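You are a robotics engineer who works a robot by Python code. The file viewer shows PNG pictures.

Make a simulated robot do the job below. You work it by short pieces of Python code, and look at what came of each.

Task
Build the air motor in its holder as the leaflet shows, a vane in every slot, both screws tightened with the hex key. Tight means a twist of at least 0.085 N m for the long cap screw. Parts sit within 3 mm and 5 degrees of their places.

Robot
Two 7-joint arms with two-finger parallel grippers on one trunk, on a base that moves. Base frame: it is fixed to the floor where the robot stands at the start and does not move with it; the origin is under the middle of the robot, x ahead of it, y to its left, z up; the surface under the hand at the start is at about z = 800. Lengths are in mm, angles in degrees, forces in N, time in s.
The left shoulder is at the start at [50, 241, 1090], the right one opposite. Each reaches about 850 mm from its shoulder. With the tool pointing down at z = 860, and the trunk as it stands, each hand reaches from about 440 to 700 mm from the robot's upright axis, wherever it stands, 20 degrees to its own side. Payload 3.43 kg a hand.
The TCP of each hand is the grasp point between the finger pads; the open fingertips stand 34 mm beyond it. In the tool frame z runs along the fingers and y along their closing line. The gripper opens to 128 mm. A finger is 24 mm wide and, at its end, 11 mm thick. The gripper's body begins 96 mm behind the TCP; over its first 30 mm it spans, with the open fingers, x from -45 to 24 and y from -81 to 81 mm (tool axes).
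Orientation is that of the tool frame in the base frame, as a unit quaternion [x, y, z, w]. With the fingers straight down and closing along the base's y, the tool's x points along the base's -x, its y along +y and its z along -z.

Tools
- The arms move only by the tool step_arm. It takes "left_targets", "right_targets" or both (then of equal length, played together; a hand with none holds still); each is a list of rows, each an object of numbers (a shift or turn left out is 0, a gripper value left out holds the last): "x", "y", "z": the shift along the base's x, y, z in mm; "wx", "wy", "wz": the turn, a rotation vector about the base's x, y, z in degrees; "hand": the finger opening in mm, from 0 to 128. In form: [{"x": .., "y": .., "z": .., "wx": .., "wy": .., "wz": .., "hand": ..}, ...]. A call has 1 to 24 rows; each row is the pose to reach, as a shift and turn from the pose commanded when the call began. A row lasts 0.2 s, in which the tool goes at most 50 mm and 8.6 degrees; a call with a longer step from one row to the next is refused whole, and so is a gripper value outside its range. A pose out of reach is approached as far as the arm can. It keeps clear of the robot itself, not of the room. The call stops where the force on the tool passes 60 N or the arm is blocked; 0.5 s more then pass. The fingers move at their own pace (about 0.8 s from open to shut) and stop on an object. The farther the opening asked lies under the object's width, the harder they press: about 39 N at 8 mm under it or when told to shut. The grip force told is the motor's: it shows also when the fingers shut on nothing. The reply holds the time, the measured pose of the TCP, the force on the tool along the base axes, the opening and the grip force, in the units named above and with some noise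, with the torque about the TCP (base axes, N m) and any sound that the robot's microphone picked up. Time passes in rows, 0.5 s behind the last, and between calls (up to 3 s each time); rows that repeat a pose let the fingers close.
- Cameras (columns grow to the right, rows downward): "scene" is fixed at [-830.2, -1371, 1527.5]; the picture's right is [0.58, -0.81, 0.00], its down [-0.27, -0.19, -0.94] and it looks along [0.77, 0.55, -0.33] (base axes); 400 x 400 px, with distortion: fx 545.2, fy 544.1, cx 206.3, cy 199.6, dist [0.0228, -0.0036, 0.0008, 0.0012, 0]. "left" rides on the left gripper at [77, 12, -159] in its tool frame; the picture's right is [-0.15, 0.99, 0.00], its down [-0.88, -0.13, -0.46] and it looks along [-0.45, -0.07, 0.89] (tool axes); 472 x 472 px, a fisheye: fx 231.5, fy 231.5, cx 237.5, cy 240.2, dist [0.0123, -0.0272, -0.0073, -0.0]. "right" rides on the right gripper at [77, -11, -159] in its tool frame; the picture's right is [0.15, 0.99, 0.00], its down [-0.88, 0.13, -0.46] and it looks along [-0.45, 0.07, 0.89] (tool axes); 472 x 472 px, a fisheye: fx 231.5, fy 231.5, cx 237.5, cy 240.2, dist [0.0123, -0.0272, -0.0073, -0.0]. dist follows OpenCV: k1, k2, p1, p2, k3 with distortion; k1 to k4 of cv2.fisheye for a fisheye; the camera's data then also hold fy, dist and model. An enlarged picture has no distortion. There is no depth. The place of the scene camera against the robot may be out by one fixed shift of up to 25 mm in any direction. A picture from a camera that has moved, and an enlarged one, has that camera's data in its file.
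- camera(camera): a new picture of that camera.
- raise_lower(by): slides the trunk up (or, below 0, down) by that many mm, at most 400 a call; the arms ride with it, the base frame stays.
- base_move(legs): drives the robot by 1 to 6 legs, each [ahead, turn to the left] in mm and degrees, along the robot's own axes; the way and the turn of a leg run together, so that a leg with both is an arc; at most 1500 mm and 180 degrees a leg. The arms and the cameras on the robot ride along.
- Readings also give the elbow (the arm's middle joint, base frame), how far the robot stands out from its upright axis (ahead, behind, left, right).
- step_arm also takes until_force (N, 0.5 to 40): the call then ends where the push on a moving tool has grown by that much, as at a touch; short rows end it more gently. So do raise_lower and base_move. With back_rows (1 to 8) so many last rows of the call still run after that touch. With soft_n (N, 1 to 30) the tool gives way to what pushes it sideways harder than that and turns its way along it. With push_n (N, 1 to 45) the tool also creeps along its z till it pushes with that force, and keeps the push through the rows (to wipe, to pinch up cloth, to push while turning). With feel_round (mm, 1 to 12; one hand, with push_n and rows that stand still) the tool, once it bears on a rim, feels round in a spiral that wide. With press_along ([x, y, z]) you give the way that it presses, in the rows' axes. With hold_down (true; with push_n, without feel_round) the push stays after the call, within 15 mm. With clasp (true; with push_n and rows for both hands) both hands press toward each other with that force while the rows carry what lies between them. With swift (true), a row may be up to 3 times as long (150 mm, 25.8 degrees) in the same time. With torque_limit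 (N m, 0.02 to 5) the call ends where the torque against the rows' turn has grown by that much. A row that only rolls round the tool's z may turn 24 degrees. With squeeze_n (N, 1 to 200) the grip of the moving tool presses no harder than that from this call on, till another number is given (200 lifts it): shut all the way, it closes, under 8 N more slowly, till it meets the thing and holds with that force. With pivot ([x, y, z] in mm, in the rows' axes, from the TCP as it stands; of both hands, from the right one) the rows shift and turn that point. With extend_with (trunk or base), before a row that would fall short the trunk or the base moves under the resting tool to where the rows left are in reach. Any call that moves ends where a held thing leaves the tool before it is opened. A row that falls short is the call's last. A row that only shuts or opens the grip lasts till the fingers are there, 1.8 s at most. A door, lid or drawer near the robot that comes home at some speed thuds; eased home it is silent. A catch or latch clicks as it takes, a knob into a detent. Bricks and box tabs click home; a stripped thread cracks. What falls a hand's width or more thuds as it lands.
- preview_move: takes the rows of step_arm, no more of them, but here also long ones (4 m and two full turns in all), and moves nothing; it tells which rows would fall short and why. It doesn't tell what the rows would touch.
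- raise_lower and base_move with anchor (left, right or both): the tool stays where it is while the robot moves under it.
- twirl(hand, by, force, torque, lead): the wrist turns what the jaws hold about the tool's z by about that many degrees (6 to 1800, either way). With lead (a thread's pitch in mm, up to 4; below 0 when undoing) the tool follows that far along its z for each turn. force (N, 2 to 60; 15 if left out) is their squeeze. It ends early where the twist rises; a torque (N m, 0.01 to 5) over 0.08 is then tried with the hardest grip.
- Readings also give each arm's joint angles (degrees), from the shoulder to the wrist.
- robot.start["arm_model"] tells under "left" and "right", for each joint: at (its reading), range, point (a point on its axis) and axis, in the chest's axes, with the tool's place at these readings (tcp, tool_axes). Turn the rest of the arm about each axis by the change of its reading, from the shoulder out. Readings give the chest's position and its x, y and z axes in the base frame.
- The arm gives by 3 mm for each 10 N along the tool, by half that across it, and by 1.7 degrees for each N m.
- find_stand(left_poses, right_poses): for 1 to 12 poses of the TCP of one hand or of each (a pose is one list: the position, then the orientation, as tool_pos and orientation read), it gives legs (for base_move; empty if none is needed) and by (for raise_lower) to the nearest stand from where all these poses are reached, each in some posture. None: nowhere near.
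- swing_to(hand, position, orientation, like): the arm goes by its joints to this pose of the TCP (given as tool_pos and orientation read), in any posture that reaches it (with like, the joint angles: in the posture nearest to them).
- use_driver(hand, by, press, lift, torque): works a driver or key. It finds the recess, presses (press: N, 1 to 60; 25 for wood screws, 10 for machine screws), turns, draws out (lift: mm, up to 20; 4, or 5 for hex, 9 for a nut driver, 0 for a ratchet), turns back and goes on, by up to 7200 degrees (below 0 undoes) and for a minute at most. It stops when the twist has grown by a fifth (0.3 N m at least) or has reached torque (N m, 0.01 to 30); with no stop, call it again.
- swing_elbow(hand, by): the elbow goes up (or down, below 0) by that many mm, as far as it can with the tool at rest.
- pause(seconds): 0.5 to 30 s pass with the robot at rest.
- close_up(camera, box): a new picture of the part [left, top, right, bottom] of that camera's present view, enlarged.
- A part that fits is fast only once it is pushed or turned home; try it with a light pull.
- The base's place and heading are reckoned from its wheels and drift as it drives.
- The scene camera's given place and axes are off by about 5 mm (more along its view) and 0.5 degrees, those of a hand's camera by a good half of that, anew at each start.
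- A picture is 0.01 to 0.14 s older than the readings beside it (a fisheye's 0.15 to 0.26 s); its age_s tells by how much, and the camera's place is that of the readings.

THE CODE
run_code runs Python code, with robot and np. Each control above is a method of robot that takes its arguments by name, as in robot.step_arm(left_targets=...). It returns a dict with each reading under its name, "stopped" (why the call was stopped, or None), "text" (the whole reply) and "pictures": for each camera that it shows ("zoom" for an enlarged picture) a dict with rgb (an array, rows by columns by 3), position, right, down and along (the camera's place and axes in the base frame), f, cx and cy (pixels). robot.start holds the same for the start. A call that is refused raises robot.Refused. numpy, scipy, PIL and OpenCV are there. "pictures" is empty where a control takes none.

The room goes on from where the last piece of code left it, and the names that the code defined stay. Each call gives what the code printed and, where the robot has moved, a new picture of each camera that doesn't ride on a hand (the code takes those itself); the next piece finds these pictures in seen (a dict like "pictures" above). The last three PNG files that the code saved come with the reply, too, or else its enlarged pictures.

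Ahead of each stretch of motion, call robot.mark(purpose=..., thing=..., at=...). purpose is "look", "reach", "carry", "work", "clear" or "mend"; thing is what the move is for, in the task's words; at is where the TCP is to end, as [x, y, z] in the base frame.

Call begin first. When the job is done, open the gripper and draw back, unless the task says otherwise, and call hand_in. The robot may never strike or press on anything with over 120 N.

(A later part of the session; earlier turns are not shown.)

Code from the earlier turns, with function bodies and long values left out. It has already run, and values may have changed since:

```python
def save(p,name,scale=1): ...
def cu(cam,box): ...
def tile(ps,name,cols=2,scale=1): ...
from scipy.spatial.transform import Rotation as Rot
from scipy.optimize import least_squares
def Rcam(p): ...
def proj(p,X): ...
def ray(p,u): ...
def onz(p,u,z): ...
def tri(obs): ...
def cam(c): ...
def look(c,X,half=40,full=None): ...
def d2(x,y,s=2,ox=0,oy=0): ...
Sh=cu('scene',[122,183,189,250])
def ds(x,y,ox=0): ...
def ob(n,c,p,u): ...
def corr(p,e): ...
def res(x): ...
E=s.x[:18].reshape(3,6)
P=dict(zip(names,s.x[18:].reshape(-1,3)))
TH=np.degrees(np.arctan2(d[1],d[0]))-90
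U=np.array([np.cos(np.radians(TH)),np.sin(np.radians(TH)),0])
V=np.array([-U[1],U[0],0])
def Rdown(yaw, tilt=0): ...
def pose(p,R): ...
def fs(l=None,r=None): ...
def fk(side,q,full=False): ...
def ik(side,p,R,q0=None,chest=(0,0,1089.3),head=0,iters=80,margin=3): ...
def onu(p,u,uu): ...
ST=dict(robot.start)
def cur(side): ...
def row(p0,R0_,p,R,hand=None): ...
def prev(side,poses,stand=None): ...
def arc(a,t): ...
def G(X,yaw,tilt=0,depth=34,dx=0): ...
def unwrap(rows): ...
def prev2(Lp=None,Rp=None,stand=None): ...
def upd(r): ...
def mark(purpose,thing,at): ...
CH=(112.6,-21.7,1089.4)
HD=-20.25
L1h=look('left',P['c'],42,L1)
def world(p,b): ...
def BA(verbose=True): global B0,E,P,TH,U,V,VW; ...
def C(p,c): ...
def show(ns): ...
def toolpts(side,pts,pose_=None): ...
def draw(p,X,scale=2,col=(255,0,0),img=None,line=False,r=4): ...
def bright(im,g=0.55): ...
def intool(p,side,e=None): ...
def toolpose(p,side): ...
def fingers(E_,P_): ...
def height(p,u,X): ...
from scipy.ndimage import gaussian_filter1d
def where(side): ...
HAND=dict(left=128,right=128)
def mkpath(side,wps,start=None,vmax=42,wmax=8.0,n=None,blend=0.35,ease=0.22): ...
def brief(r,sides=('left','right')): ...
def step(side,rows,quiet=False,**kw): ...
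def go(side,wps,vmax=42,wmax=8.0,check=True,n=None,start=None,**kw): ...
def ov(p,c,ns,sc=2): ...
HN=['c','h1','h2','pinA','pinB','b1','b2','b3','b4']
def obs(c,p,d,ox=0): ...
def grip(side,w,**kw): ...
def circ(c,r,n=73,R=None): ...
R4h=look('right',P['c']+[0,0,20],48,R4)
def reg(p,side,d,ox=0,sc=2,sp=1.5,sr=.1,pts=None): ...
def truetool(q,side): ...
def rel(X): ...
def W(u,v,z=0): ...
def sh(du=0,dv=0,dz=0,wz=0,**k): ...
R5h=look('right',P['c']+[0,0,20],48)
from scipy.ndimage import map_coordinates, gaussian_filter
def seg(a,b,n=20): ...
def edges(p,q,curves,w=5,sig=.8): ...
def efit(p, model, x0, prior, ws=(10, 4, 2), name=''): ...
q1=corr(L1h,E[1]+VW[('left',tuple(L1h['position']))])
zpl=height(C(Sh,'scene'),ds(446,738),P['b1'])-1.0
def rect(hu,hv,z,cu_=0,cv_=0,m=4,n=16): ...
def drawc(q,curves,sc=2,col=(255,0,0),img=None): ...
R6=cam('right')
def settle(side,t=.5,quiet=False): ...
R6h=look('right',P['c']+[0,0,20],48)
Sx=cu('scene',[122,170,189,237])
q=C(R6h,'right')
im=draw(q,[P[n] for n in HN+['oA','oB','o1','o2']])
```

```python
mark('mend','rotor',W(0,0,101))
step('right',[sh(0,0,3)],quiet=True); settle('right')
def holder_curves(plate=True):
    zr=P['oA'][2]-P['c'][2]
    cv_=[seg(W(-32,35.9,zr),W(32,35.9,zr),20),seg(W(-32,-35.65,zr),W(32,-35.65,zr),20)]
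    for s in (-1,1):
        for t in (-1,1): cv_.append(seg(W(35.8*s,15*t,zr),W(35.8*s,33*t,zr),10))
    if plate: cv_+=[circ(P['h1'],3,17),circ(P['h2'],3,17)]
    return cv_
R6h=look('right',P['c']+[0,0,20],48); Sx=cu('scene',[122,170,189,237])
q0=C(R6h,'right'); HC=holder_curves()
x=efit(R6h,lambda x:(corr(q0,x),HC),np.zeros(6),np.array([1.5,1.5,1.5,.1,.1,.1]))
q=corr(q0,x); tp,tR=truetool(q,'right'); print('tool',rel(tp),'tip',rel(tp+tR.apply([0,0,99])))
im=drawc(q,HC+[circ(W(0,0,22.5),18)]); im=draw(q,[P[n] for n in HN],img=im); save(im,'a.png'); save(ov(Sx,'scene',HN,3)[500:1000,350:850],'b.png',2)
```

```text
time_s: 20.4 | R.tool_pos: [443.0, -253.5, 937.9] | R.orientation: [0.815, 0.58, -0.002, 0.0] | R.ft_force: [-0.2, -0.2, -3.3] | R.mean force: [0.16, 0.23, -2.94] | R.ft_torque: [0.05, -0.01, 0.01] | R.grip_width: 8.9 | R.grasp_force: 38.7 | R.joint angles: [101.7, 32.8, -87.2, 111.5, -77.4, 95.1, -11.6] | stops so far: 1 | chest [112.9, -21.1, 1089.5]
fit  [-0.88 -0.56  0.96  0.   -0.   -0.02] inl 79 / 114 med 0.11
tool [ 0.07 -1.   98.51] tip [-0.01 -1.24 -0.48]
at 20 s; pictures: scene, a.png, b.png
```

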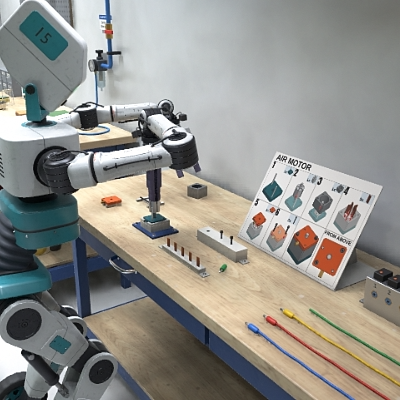

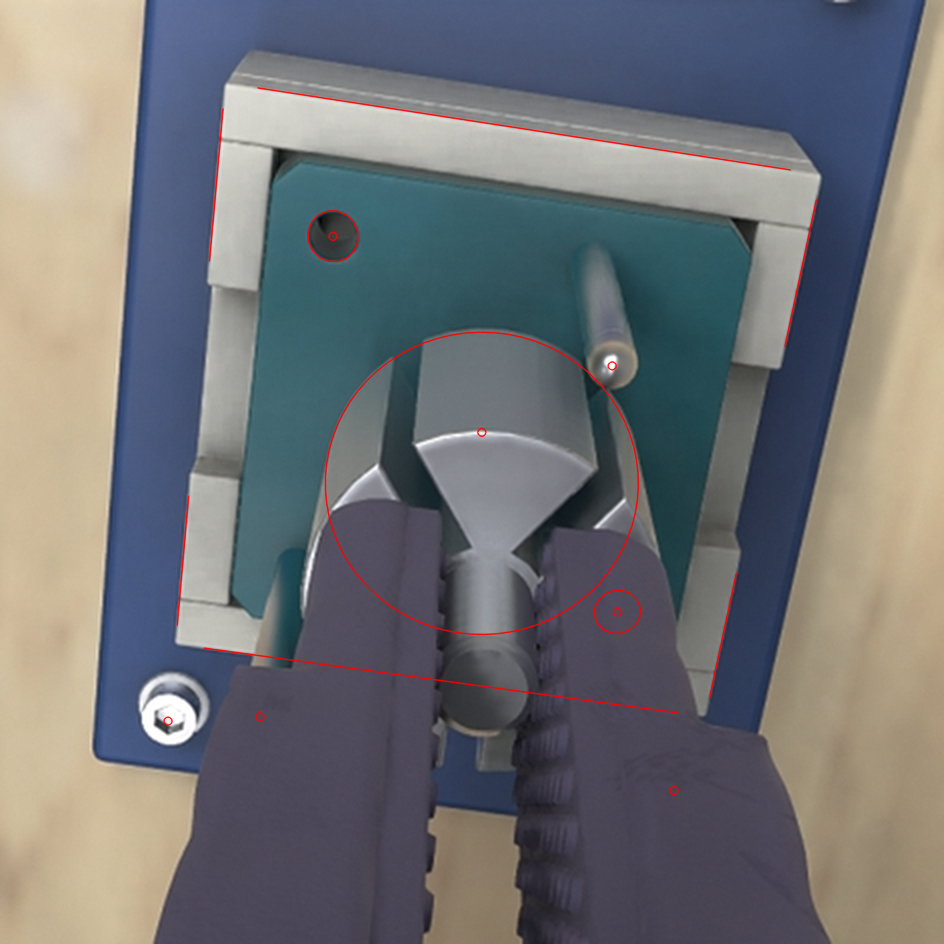

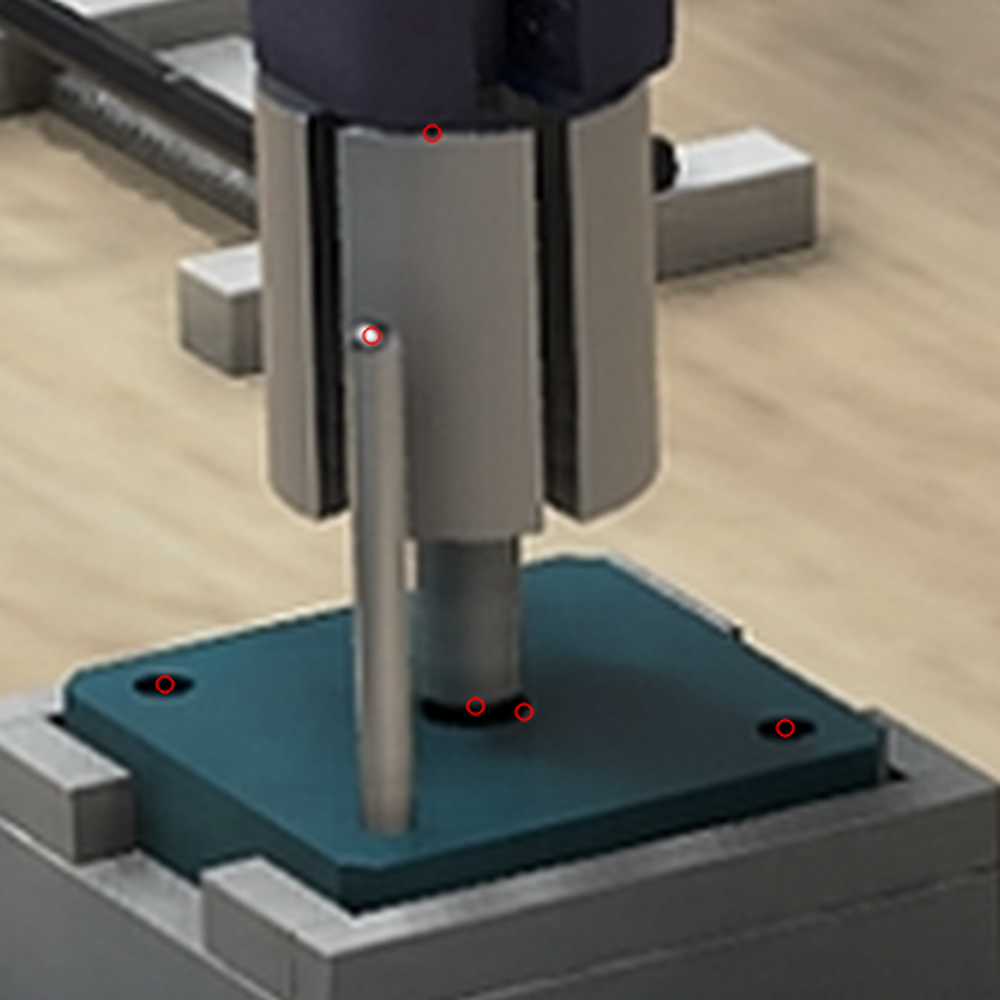

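```python
mark('carry','rotor',W(0,0,77))
r=step('right',[sh(.3,-.2,z) for z in (-.5,-3,-7,-12,-17,-20,-22,-23.5)],until_force=7)
print(rel(where('right')[0]))
Sx=cu('scene',[122,170,189,237]); save(Sx['rgb'][150:350,100:300],'b.png',4.5)
```

```text
time_s: 22.5 | R.tool_pos: [441.4, -253.3, 914.9] | R.orientation: [0.815, 0.58, -0.002, 0.0] | R.ft_force: [-0.2, 0.4, -1.5] | R.ft_torque: [0.04, 0.01, 0.02] | R.grip_width: 8.9 | R.grasp_force: 39.2 | R.joint angles: [99.3, 33.1, -88.7, 112.5, -80.3, 93.0, -11.3] | right joints allow a turn about the tool's z of: [210.0, -160.0] | stops so far: 1 | chest [112.8, -21.1, 1089.5]
[-0.66 -1.84 75.96]
at 22 s; pictures: scene, b.png
```

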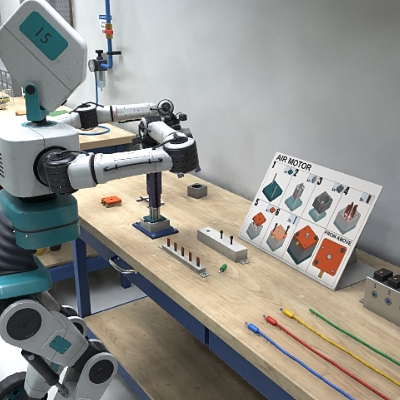

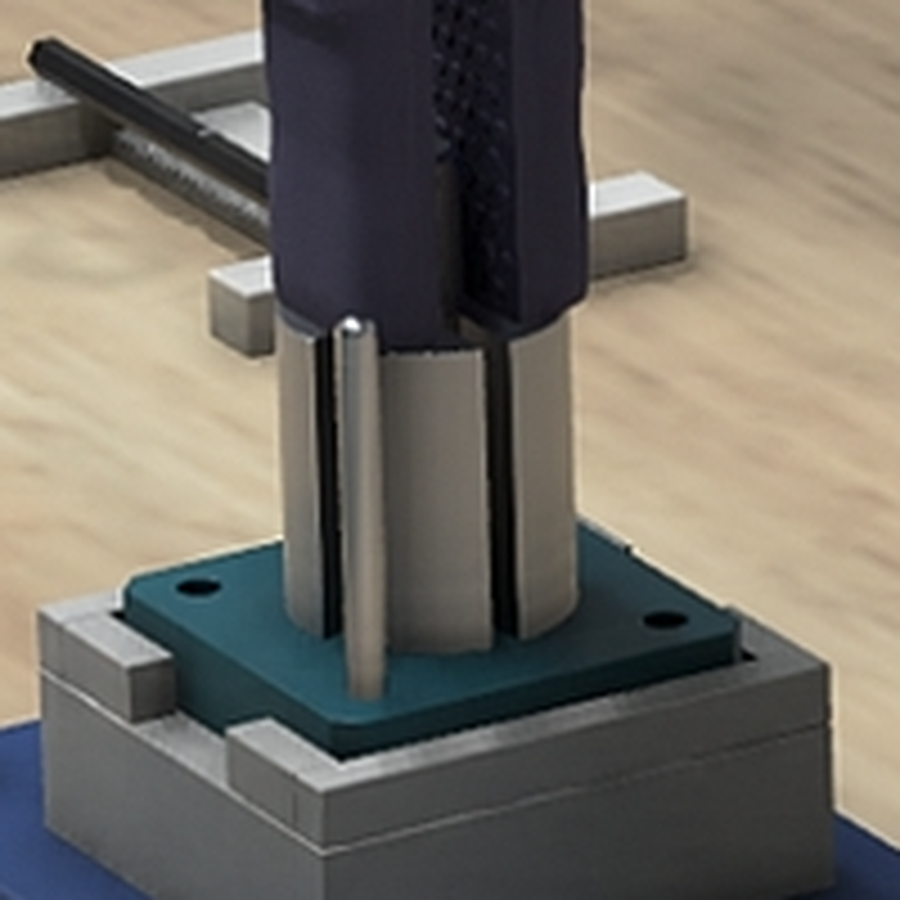

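```python
Rg=Rdown(TH-90)
p0,_=where('right')
mark('clear','rotor',p0+[0,0,45])
grip('right',20,quiet=True)
g=G(P['v5']+[0,0,30],TH-90,dx=6)
mark('reach','vane',g[0])
go('right',[(p0+[0,0,45],Rg),((p0+g[0])/2+[0,0,40],Rg),g],vmax=40)
settle('right',quiet=True)
R7=cam('right'); R7v=look('right',P['v5']+15*V,45,R7)
L7=cam('left'); L7y=look('left',(P['y1']+P['y2'])/2,40,L7)
tile([ov(R7v,'right',['v5','v4']),ov(L7y,'left',['yA','yB','y1','y2'])],'a.png'); tile([R7,L7],'b.png',2,2)
```

```text
time_s: 26.1 | R.tool_pos: [285.1, -551.1, 905.1] | R.orientation: [0.817, 0.577, 0.002, 0.001] | R.ft_force: [0.2, 0.2, -0.1] | R.ft_torque: [0.01, 0.02, 0.01] | R.grip_width: 20.2 | R.grasp_force: 0.1 | R.joint angles: [94.0, 90.1, -84.1, 116.0, -85.6, 98.7, -64.5] | right joints allow a turn about the tool's z of: [230.0, -100.0] | stops so far: 1 | chest [112.7, -21.0, 1089.6]
at 27 s; pictures: scene, a.png, b.png
```

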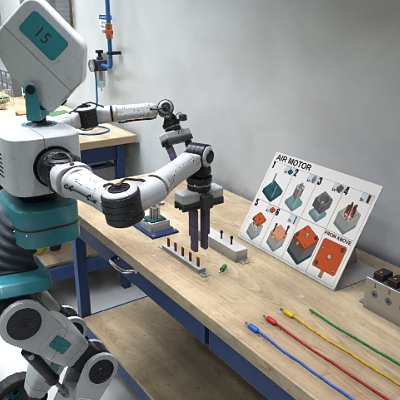

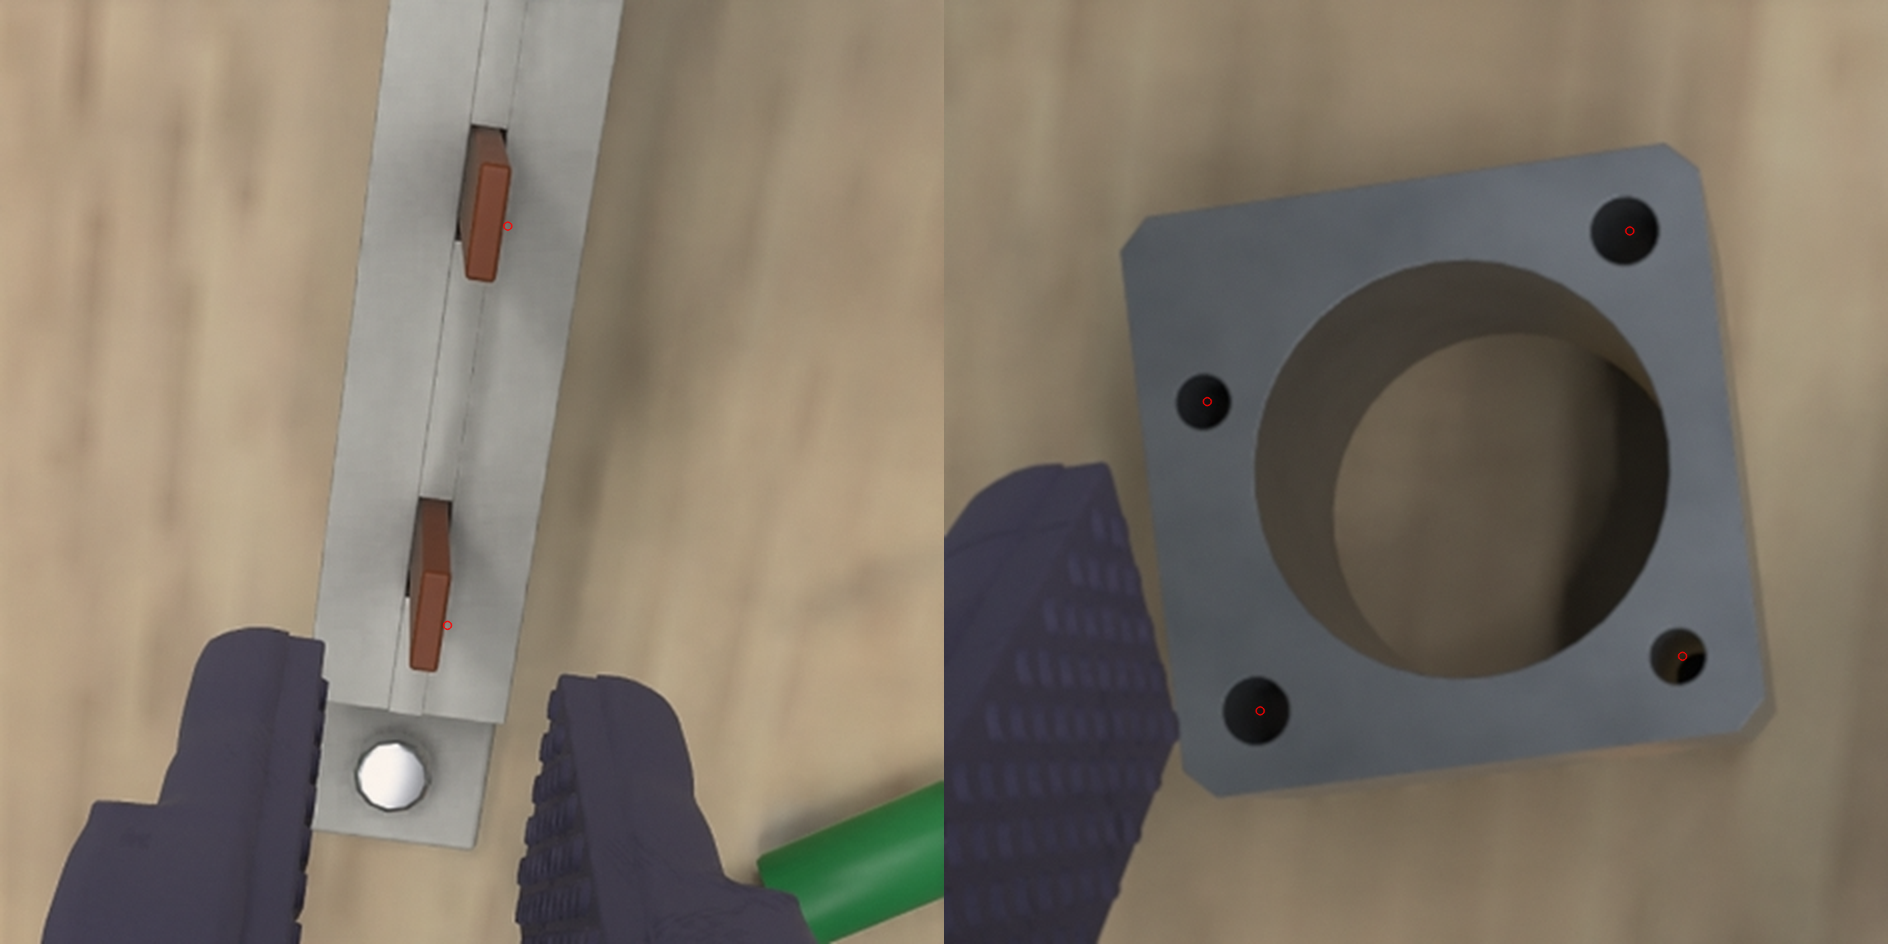

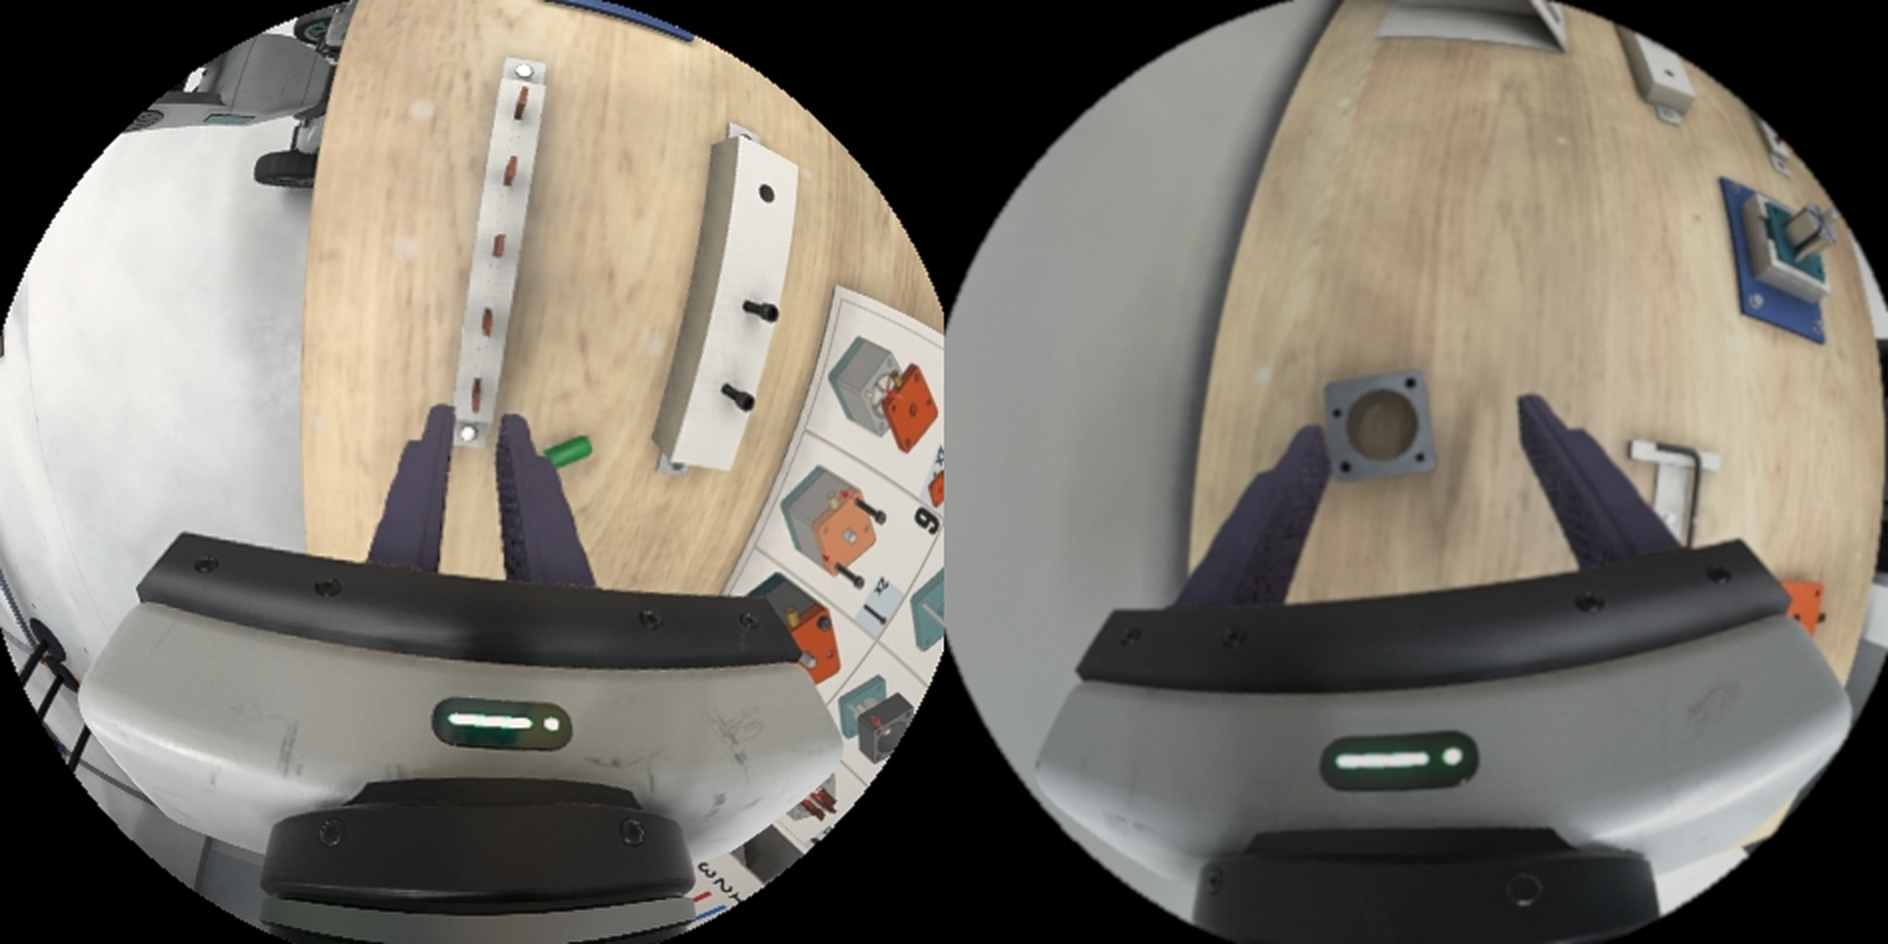

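```python
q=C(L7y,'left'); zt=P['yA'][2]
yA,yB,y2,y1=[onz(q,d2(*u,ox=944),zt) for u in [(1678,656),(1203,401),(1625,231),(1256,711)]]
CY=(y1+y2)/2; d=y1-y2; ang=np.degrees(np.arctan2(d[1],d[0]))-135; print(CY,ang,np.linalg.norm(d),np.linalg.norm(yA-yB),np.linalg.norm(P['pinA']-P['pinB']))
Rc=Rot.from_euler('z',ang,degrees=True); print('A',Rc.inv().apply(yA-CY),'B',Rc.inv().apply(yB-CY),'bore',Rc.inv().apply(onz(q,d2(1462,469,ox=944),zt)-CY))
YW=ang+180; TL=-29
g=G([CY[0],CY[1],825],YW,TL,22); g1=G([CY[0],CY[1]+6,864],YW,TL,22)
print(prev2([g1,g,(g[0]+[0,0,30],g[1]),G(W(0,0,110),TH+180,TL,22),G(W(0,0,27),TH+180,TL,22)]))
print(ik('left',*g,q0=ST['left_joint angles'],chest=CH,head=HD))
```

```text
[ 794.82 -165.21  837.75] -95.24990361246181 59.2629669027696 53.33654091010114 53.32535063384867
A [-20.87 -20.97   0.  ] B [10.06 22.48  0.  ] bore [-0.   -2.21  0.  ]
every row is in reach
(array([ 85.99,   7.22, -87.69,  18.29, -66.14,  74.79, -68.3 ]), np.float64(0.18496328544454796))
at 27 s; pictures: scene
```

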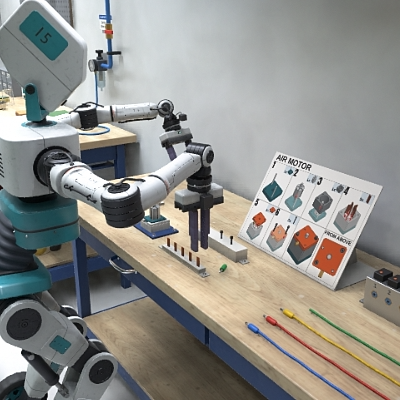

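```python
mark('reach','cylinder',g[0])
go('left',[g1,g+(70,)],vmax=25)
L8=cam('left'); L8y=look('left',CY,52,L8)
def cyl_curves(c,R,bore=True):
    T=lambda X: R.apply(np.array(X,float))+c
    cv_=[T(circ([-21,-21,0],2.8,17)),T(circ([10,22.45,0],2.8,17)),T(circ([-21,21,0],3.35,17)),T(circ([21,-21,0],3.35,17))]
    cv_.append(T(circ([0,-2.2,0],20.65,49)) if bore else T(circ([0,0,0],5.3,25)))
    for s in (-1,1): cv_+=[T(seg([28*s,-23,0],[28*s,23,0],14)),T(seg([-23,28*s,0],[23,28*s,0],14))]
    return cv_
def Rz(a): return Rot.from_euler('z',a,degrees=True)
q=C(L8y,'left')
x=efit(L8y,lambda x:(q,cyl_curves(x[:3],Rz(x[3]))),np.r_[CY,ang],np.array([3,3,3,2.]),ws=(14,5,2))
tp,tR=toolpose(L8y,'left'); print('in tool',tR.inv().apply(x[:3]-[0,0,13]-tp))
save(drawc(q,cyl_curves(x[:3],Rz(x[3]))),'a.png')
save(look('scene',CY,33),'b.png',2.3)
```

```text
time_s: 28.0 | L.tool_pos: [794.9, -153.9, 845.7] | L.orientation: [-0.654, 0.714, -0.168, -0.185] | L.ft_force: [-0.2, -0.4, -0.6] | L.ft_torque: [0.0, -0.01, 0.03] | L.grip_width: 70.5 | L.grasp_force: 0.1 | L.joint angles: [86.0, 8.0, -87.4, 19.9, -66.7, 74.6, -67.2] | left joints allow a turn about the tool's z of: [100.0, -240.0] | stops so far: 1 | chest [112.7, -21.0, 1089.6]
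fit  [ 794.57 -164.63  837.76  -95.34] inl 110 / 173 med 0.19
in tool [ 0.06  0.36 23.18]
at 28 s; pictures: scene, a.png, b.png
```

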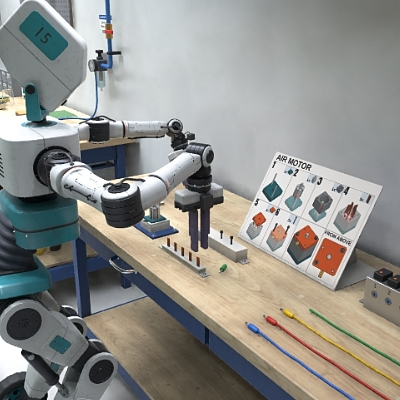

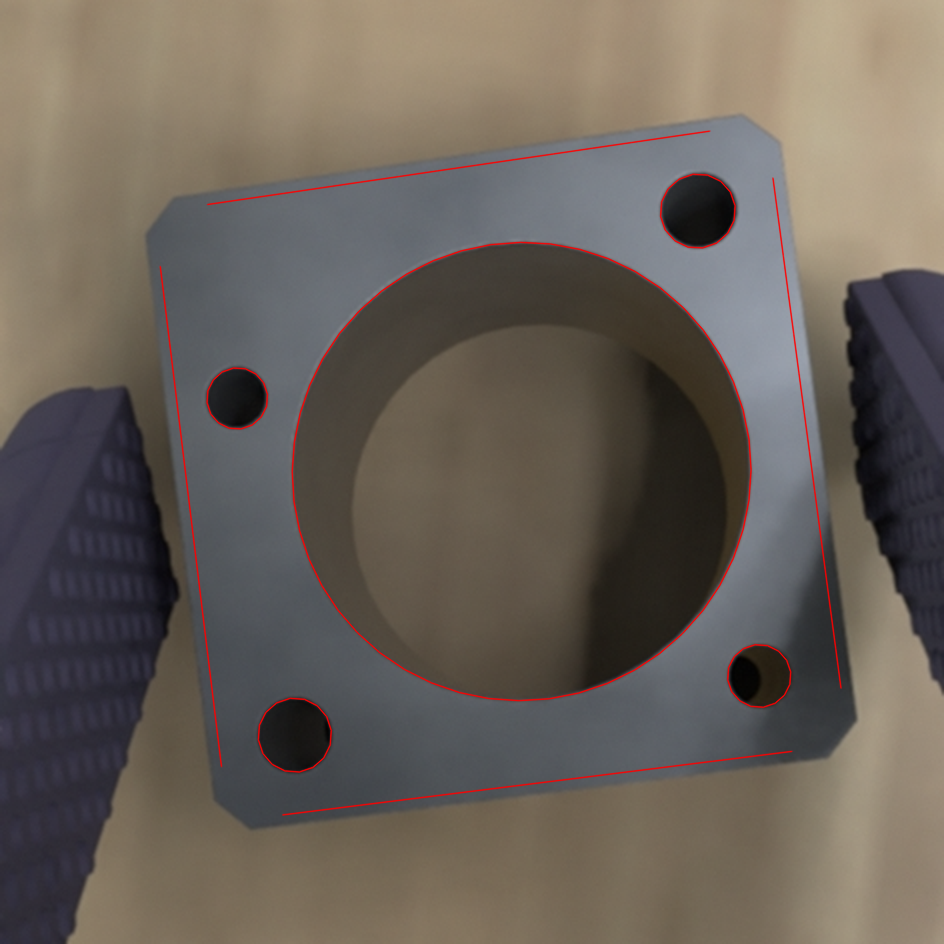

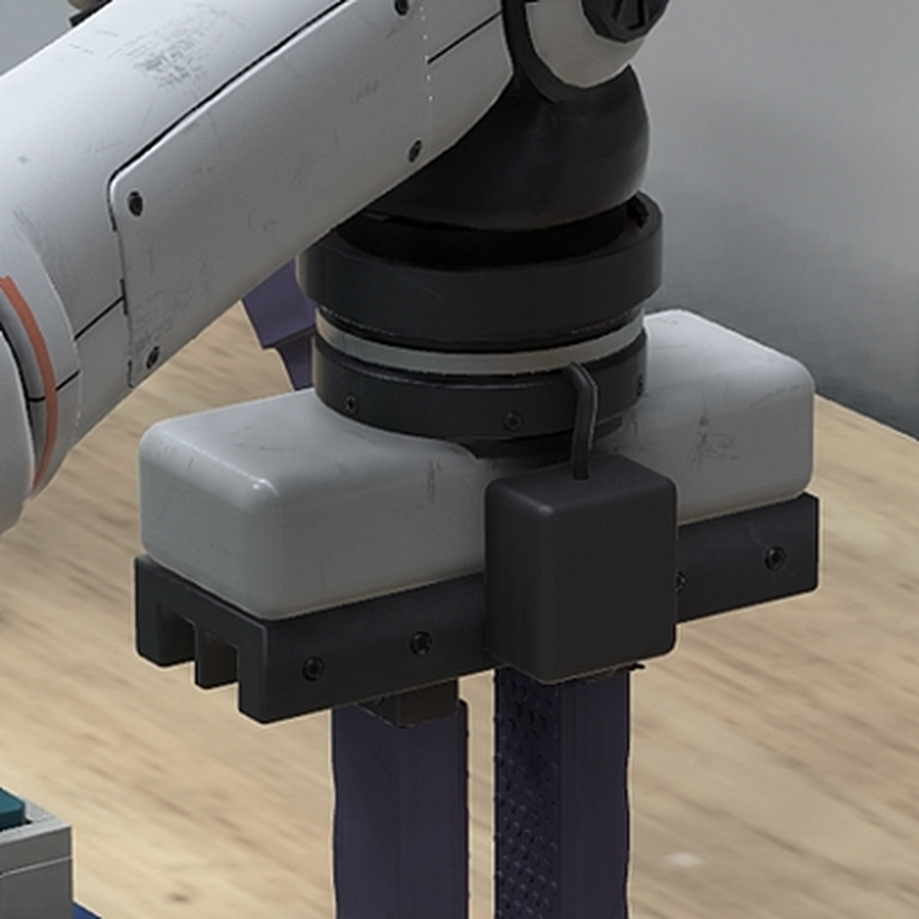

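```python
def cyl_curves(c,R,bore=True):
    T=lambda X: R.apply(np.array(X,float))+c
    cv_=[T(circ([-21,-21,0],2.8,17)),T(circ([10,22.45,0],2.8,17)),T(circ([-21,21,0],3.35,17)),T(circ([21,-21,0],3.35,17))]
    cv_.append(T(circ([0,-2.2,0],20.65,49)) if bore else T(circ([0,0,0],5.3,25)))
    for s in (-1,1): cv_+=[T(seg([29*s,-23,0],[29*s,23,0],14)),T(seg([-23,29*s,0],[23,29*s,0],14))]
    return cv_
grip('left',0)
L9y=look('left',CY,52); q=C(L9y,'left')
mod=lambda x:(q,cyl_curves(x[:3],Rz(x[3]))+[circ(x[:3]+Rz(x[3]).apply([0,-2.2,-40]),20.65,49)])
x=efit(L9y,mod,x,np.array([3,3,3,2.]),ws=(8,4,2))
tp,tR=toolpose(L9y,'left'); INH=(tR.inv().apply(x[:3]-tp),tR.inv()*Rz(x[3])); print(INH[0],INH[1].as_matrix())
def place(X,Robj,inh): R=Robj*inh[1].inv(); return (np.array(X)-R.apply(inh[0]),R)
p0,Ra=where('left')
gA=place(W(0,0,40+78),Rz(TH),INH); gB=place(W(0,0,40+57),Rz(TH),INH)
mark('carry','cylinder',gB[0])
go('left',[(p0+[-4,2,40],Ra),(gA[0]+25*U+[0,0,8],gA[1]),gA,gB],vmax=35,wmax=7)
settle('left')
LA=cam('left'); LAy=look('left',W(0,0,60),62,LA); RA=look('right',W(0,0,50),40)
tile([ov(LAy,'left',HN),ov(RA,'right',HN)],'a.png'); save(ov(cu('scene',[122,170,189,237]),'scene',HN,2.5),'b.png')
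```

```text
time_s: 29.4 | L.tool_pos: [795.3, -154.1, 845.9] | L.orientation: [-0.655, 0.713, -0.169, -0.185] | L.ft_force: [-0.1, -0.6, 0.2] | L.mean force: [-0.33, 0.04, 0.31] | L.ft_torque: [-0.11, 0.12, -0.05] | L.grip_width: 57.8 | L.grasp_force: 39.1 | L.joint angles: [86.1, 7.6, -87.4, 19.2, -66.6, 74.7, -67.5] | left joints allow a turn about the tool's z of: [100.0, -240.0] | stops so far: 1 | chest [112.7, -21.0, 1089.6]
fit  [ 795.48 -164.81  838.39  -95.37] inl 197 / 222 med 0.29
[ 6.57 -0.09 11.31] [[ 0.88  0.    0.48]
 [ 0.   -1.   -0.  ]
 [ 0.48  0.   -0.88]]
time_s: 30.7 | L.tool_pos: [740.9, -167.6, 898.0] | L.orientation: [0.723, -0.644, 0.187, 0.164] | L.ft_force: [-0.2, 0.3, 0.4] | L.ft_torque: [-0.02, 0.02, 0.03] | L.grip_width: 5.8 | L.grasp_force: 0.1 | L.joint angles: [92.9, 24.4, -92.5, 62.4, -73.9, 64.2, -28.3] | left joints allow a turn about the tool's z of: [140.0, -220.0] | stops so far: 1 | stopped in row 5 (left hand): the held thing left the tool; the commanded pose is now the measured one | chest [112.4, -21.0, 1089.6]
time_s: 31.2 | L.tool_pos: [741.1, -167.6, 898.0] | L.orientation: [0.724, -0.644, 0.187, 0.164] | L.ft_force: [0.8, -0.2, -0.9] | L.mean force: [0.21, -0.08, 0.18] | L.ft_torque: [0.02, -0.01, -0.01] | L.grip_width: 0.0 | L.grasp_force: 30.3 | L.joint angles: [92.9, 24.4, -92.5, 62.5, -74.0, 64.2, -28.2] | stops so far: 1 | chest [112.8, -21.1, 1089.6]
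at 31 s; pictures: scene, a.png, b.png
```

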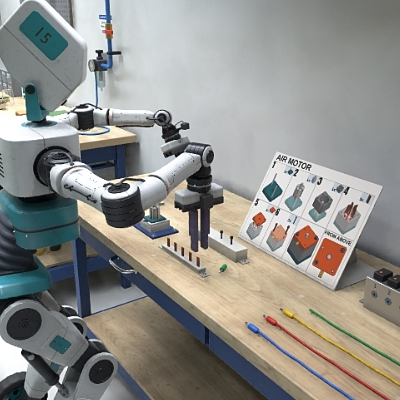

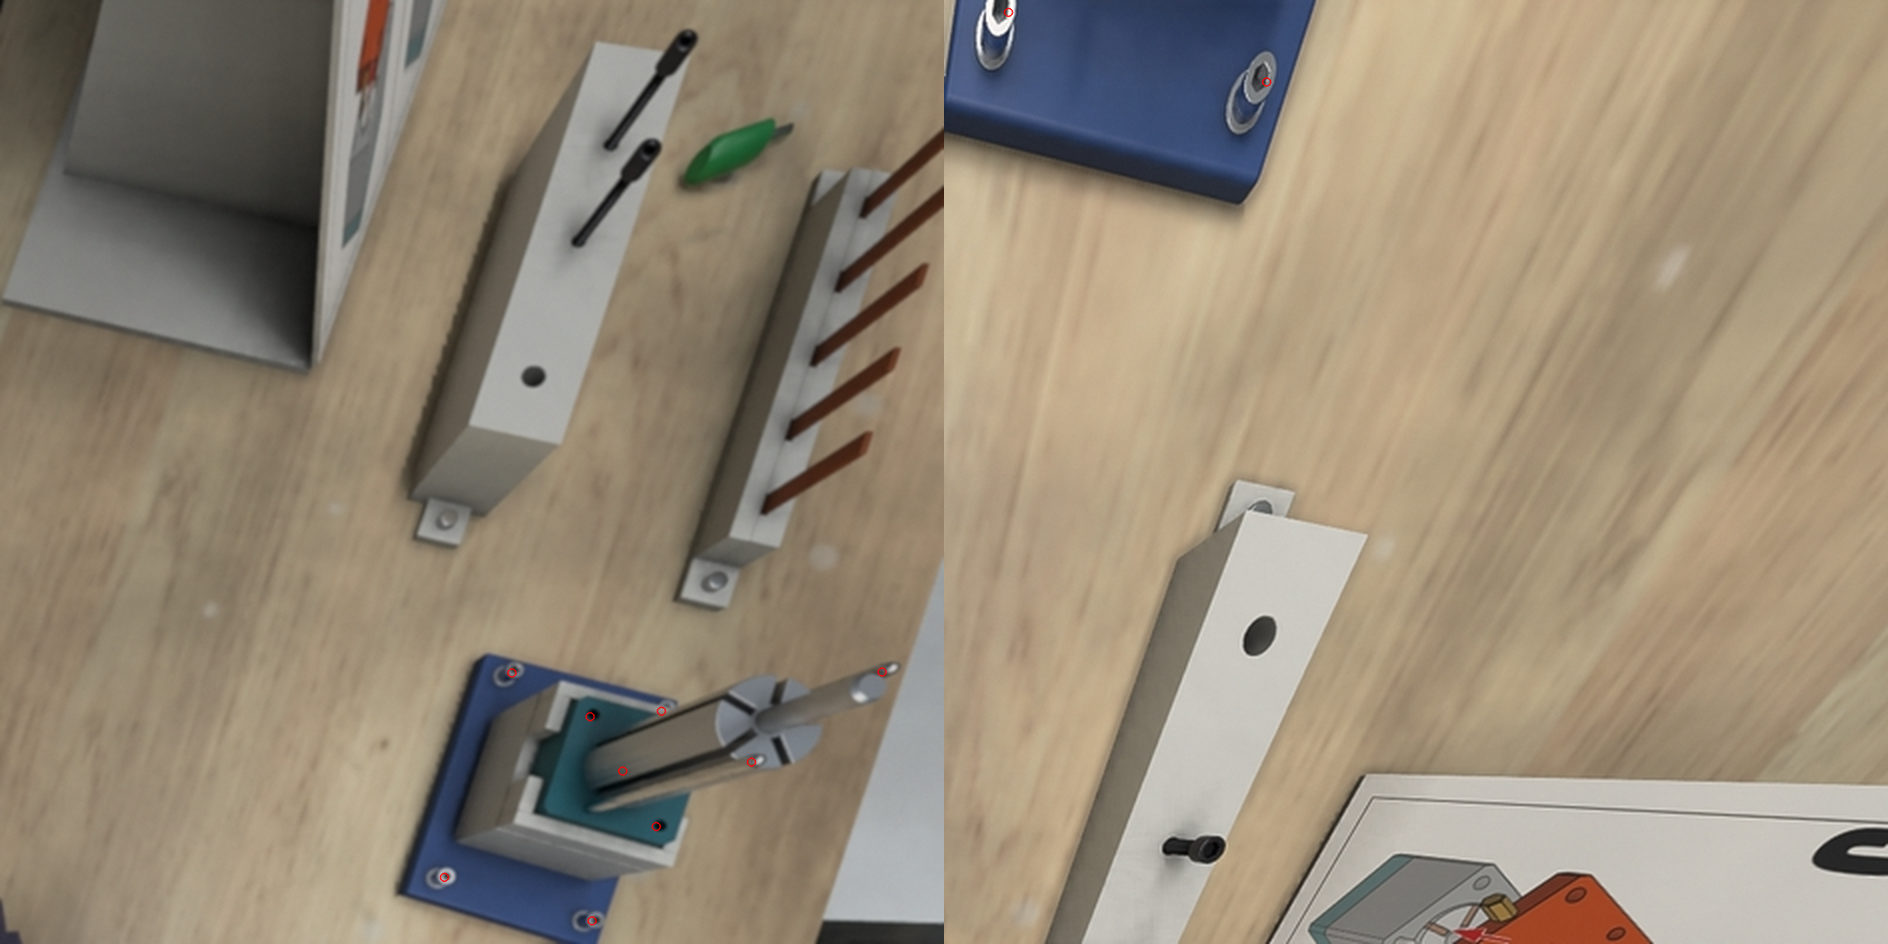

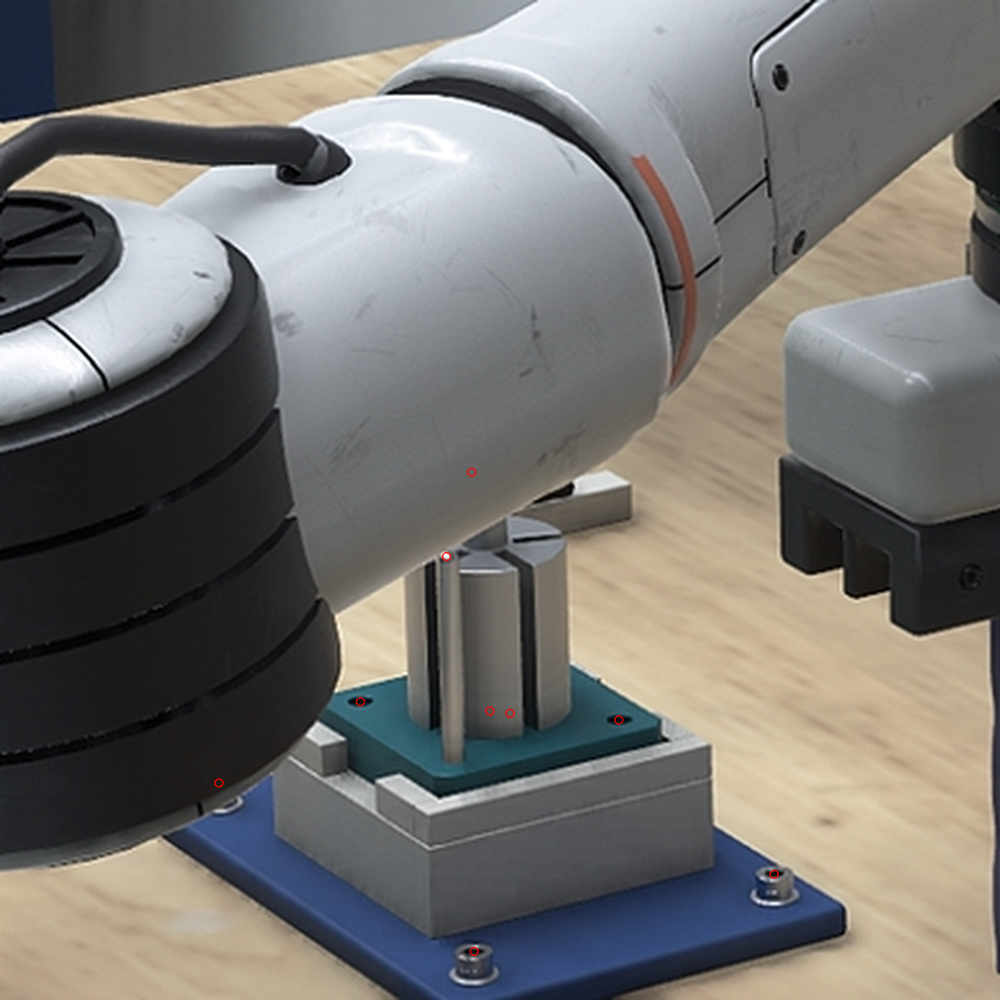

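```python
LB=cam('left'); LBy=look('left',CY,55,LB)
tile([LB,LBy],'a.png',2,2)
q=C(LBy,'left'); save(drawc(q,cyl_curves(x[:3],Rz(x[3]))),'b.png')
```

```text
at 31 s; pictures: a.png, b.png
```

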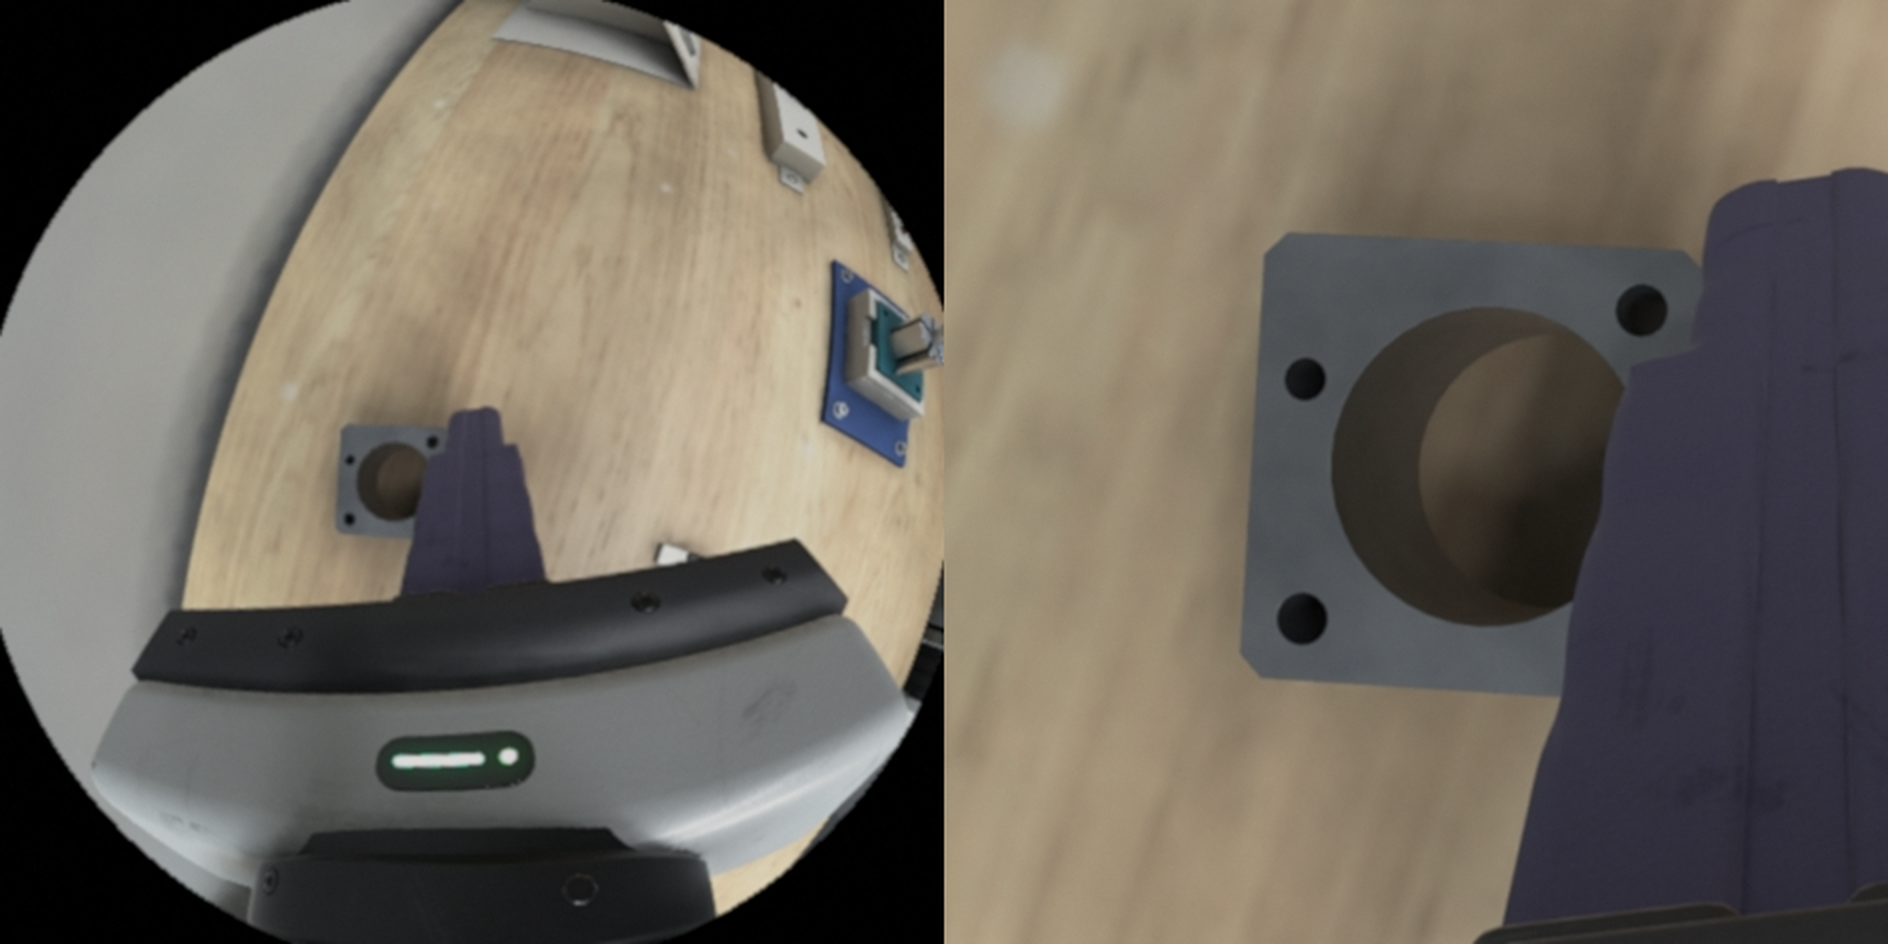

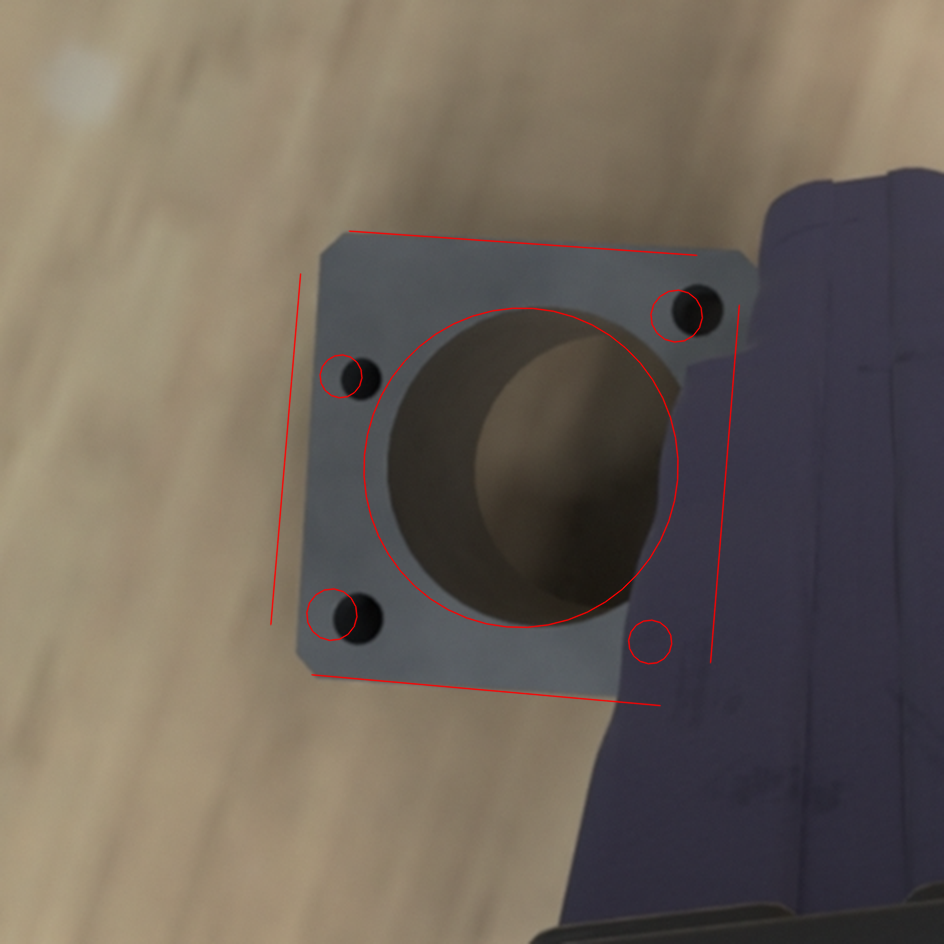

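```python
q=C(LBy,'left'); x0=x+[-3,0,0,2]
x=efit(LBy,lambda x:(q,cyl_curves(x[:3],Rz(x[3]))),x0,np.array([3,3,.5,3.]),ws=(10,4,2))
CY=x[:3].copy(); YW=x[3]+180
g=G([CY[0],CY[1],819],YW,TL,22); g1=G([CY[0]-2,CY[1]+3,870],YW,TL,22)
mark('mend','cylinder',g[0]); HAND['left']=0
go('left',[g1+(76,),g],vmax=20)
LCy=look('left',CY,52); q=C(LCy,'left')
x=efit(LCy,lambda x:(q,cyl_curves(x[:3],Rz(x[3]))),x,np.array([3,3,3,2.]),ws=(14,5,2))
tp,tR=toolpose(LCy,'left'); print('in tool',tR.inv().apply(x[:3]-[0,0,19]-tp))
save(drawc(q,cyl_curves(x[:3],Rz(x[3]))),'a.png')
```

```text
fit  [ 792.25 -164.83  838.82  -93.97] inl 125 / 173 med 0.22
time_s: 33.0 | L.tool_pos: [792.2, -154.2, 837.6] | L.orientation: [-0.661, 0.707, -0.17, -0.184] | L.ft_force: [0.9, -0.2, 1.3] | L.ft_torque: [-0.02, -0.02, 0.0] | L.grip_width: 76.1 | L.grasp_force: 0.1 | L.joint angles: [85.2, 10.7, -87.4, 25.9, -67.8, 72.3, -63.3] | left joints allow a turn about the tool's z of: [110.0, -240.0] | stops so far: 1 | chest [112.7, -21.1, 1089.6]
fit  [ 791.49 -163.57  837.49  -94.01] inl 165 / 173 med 0.26
in tool [ 0.37  0.98 22.63]
at 33 s; pictures: scene, a.png
```

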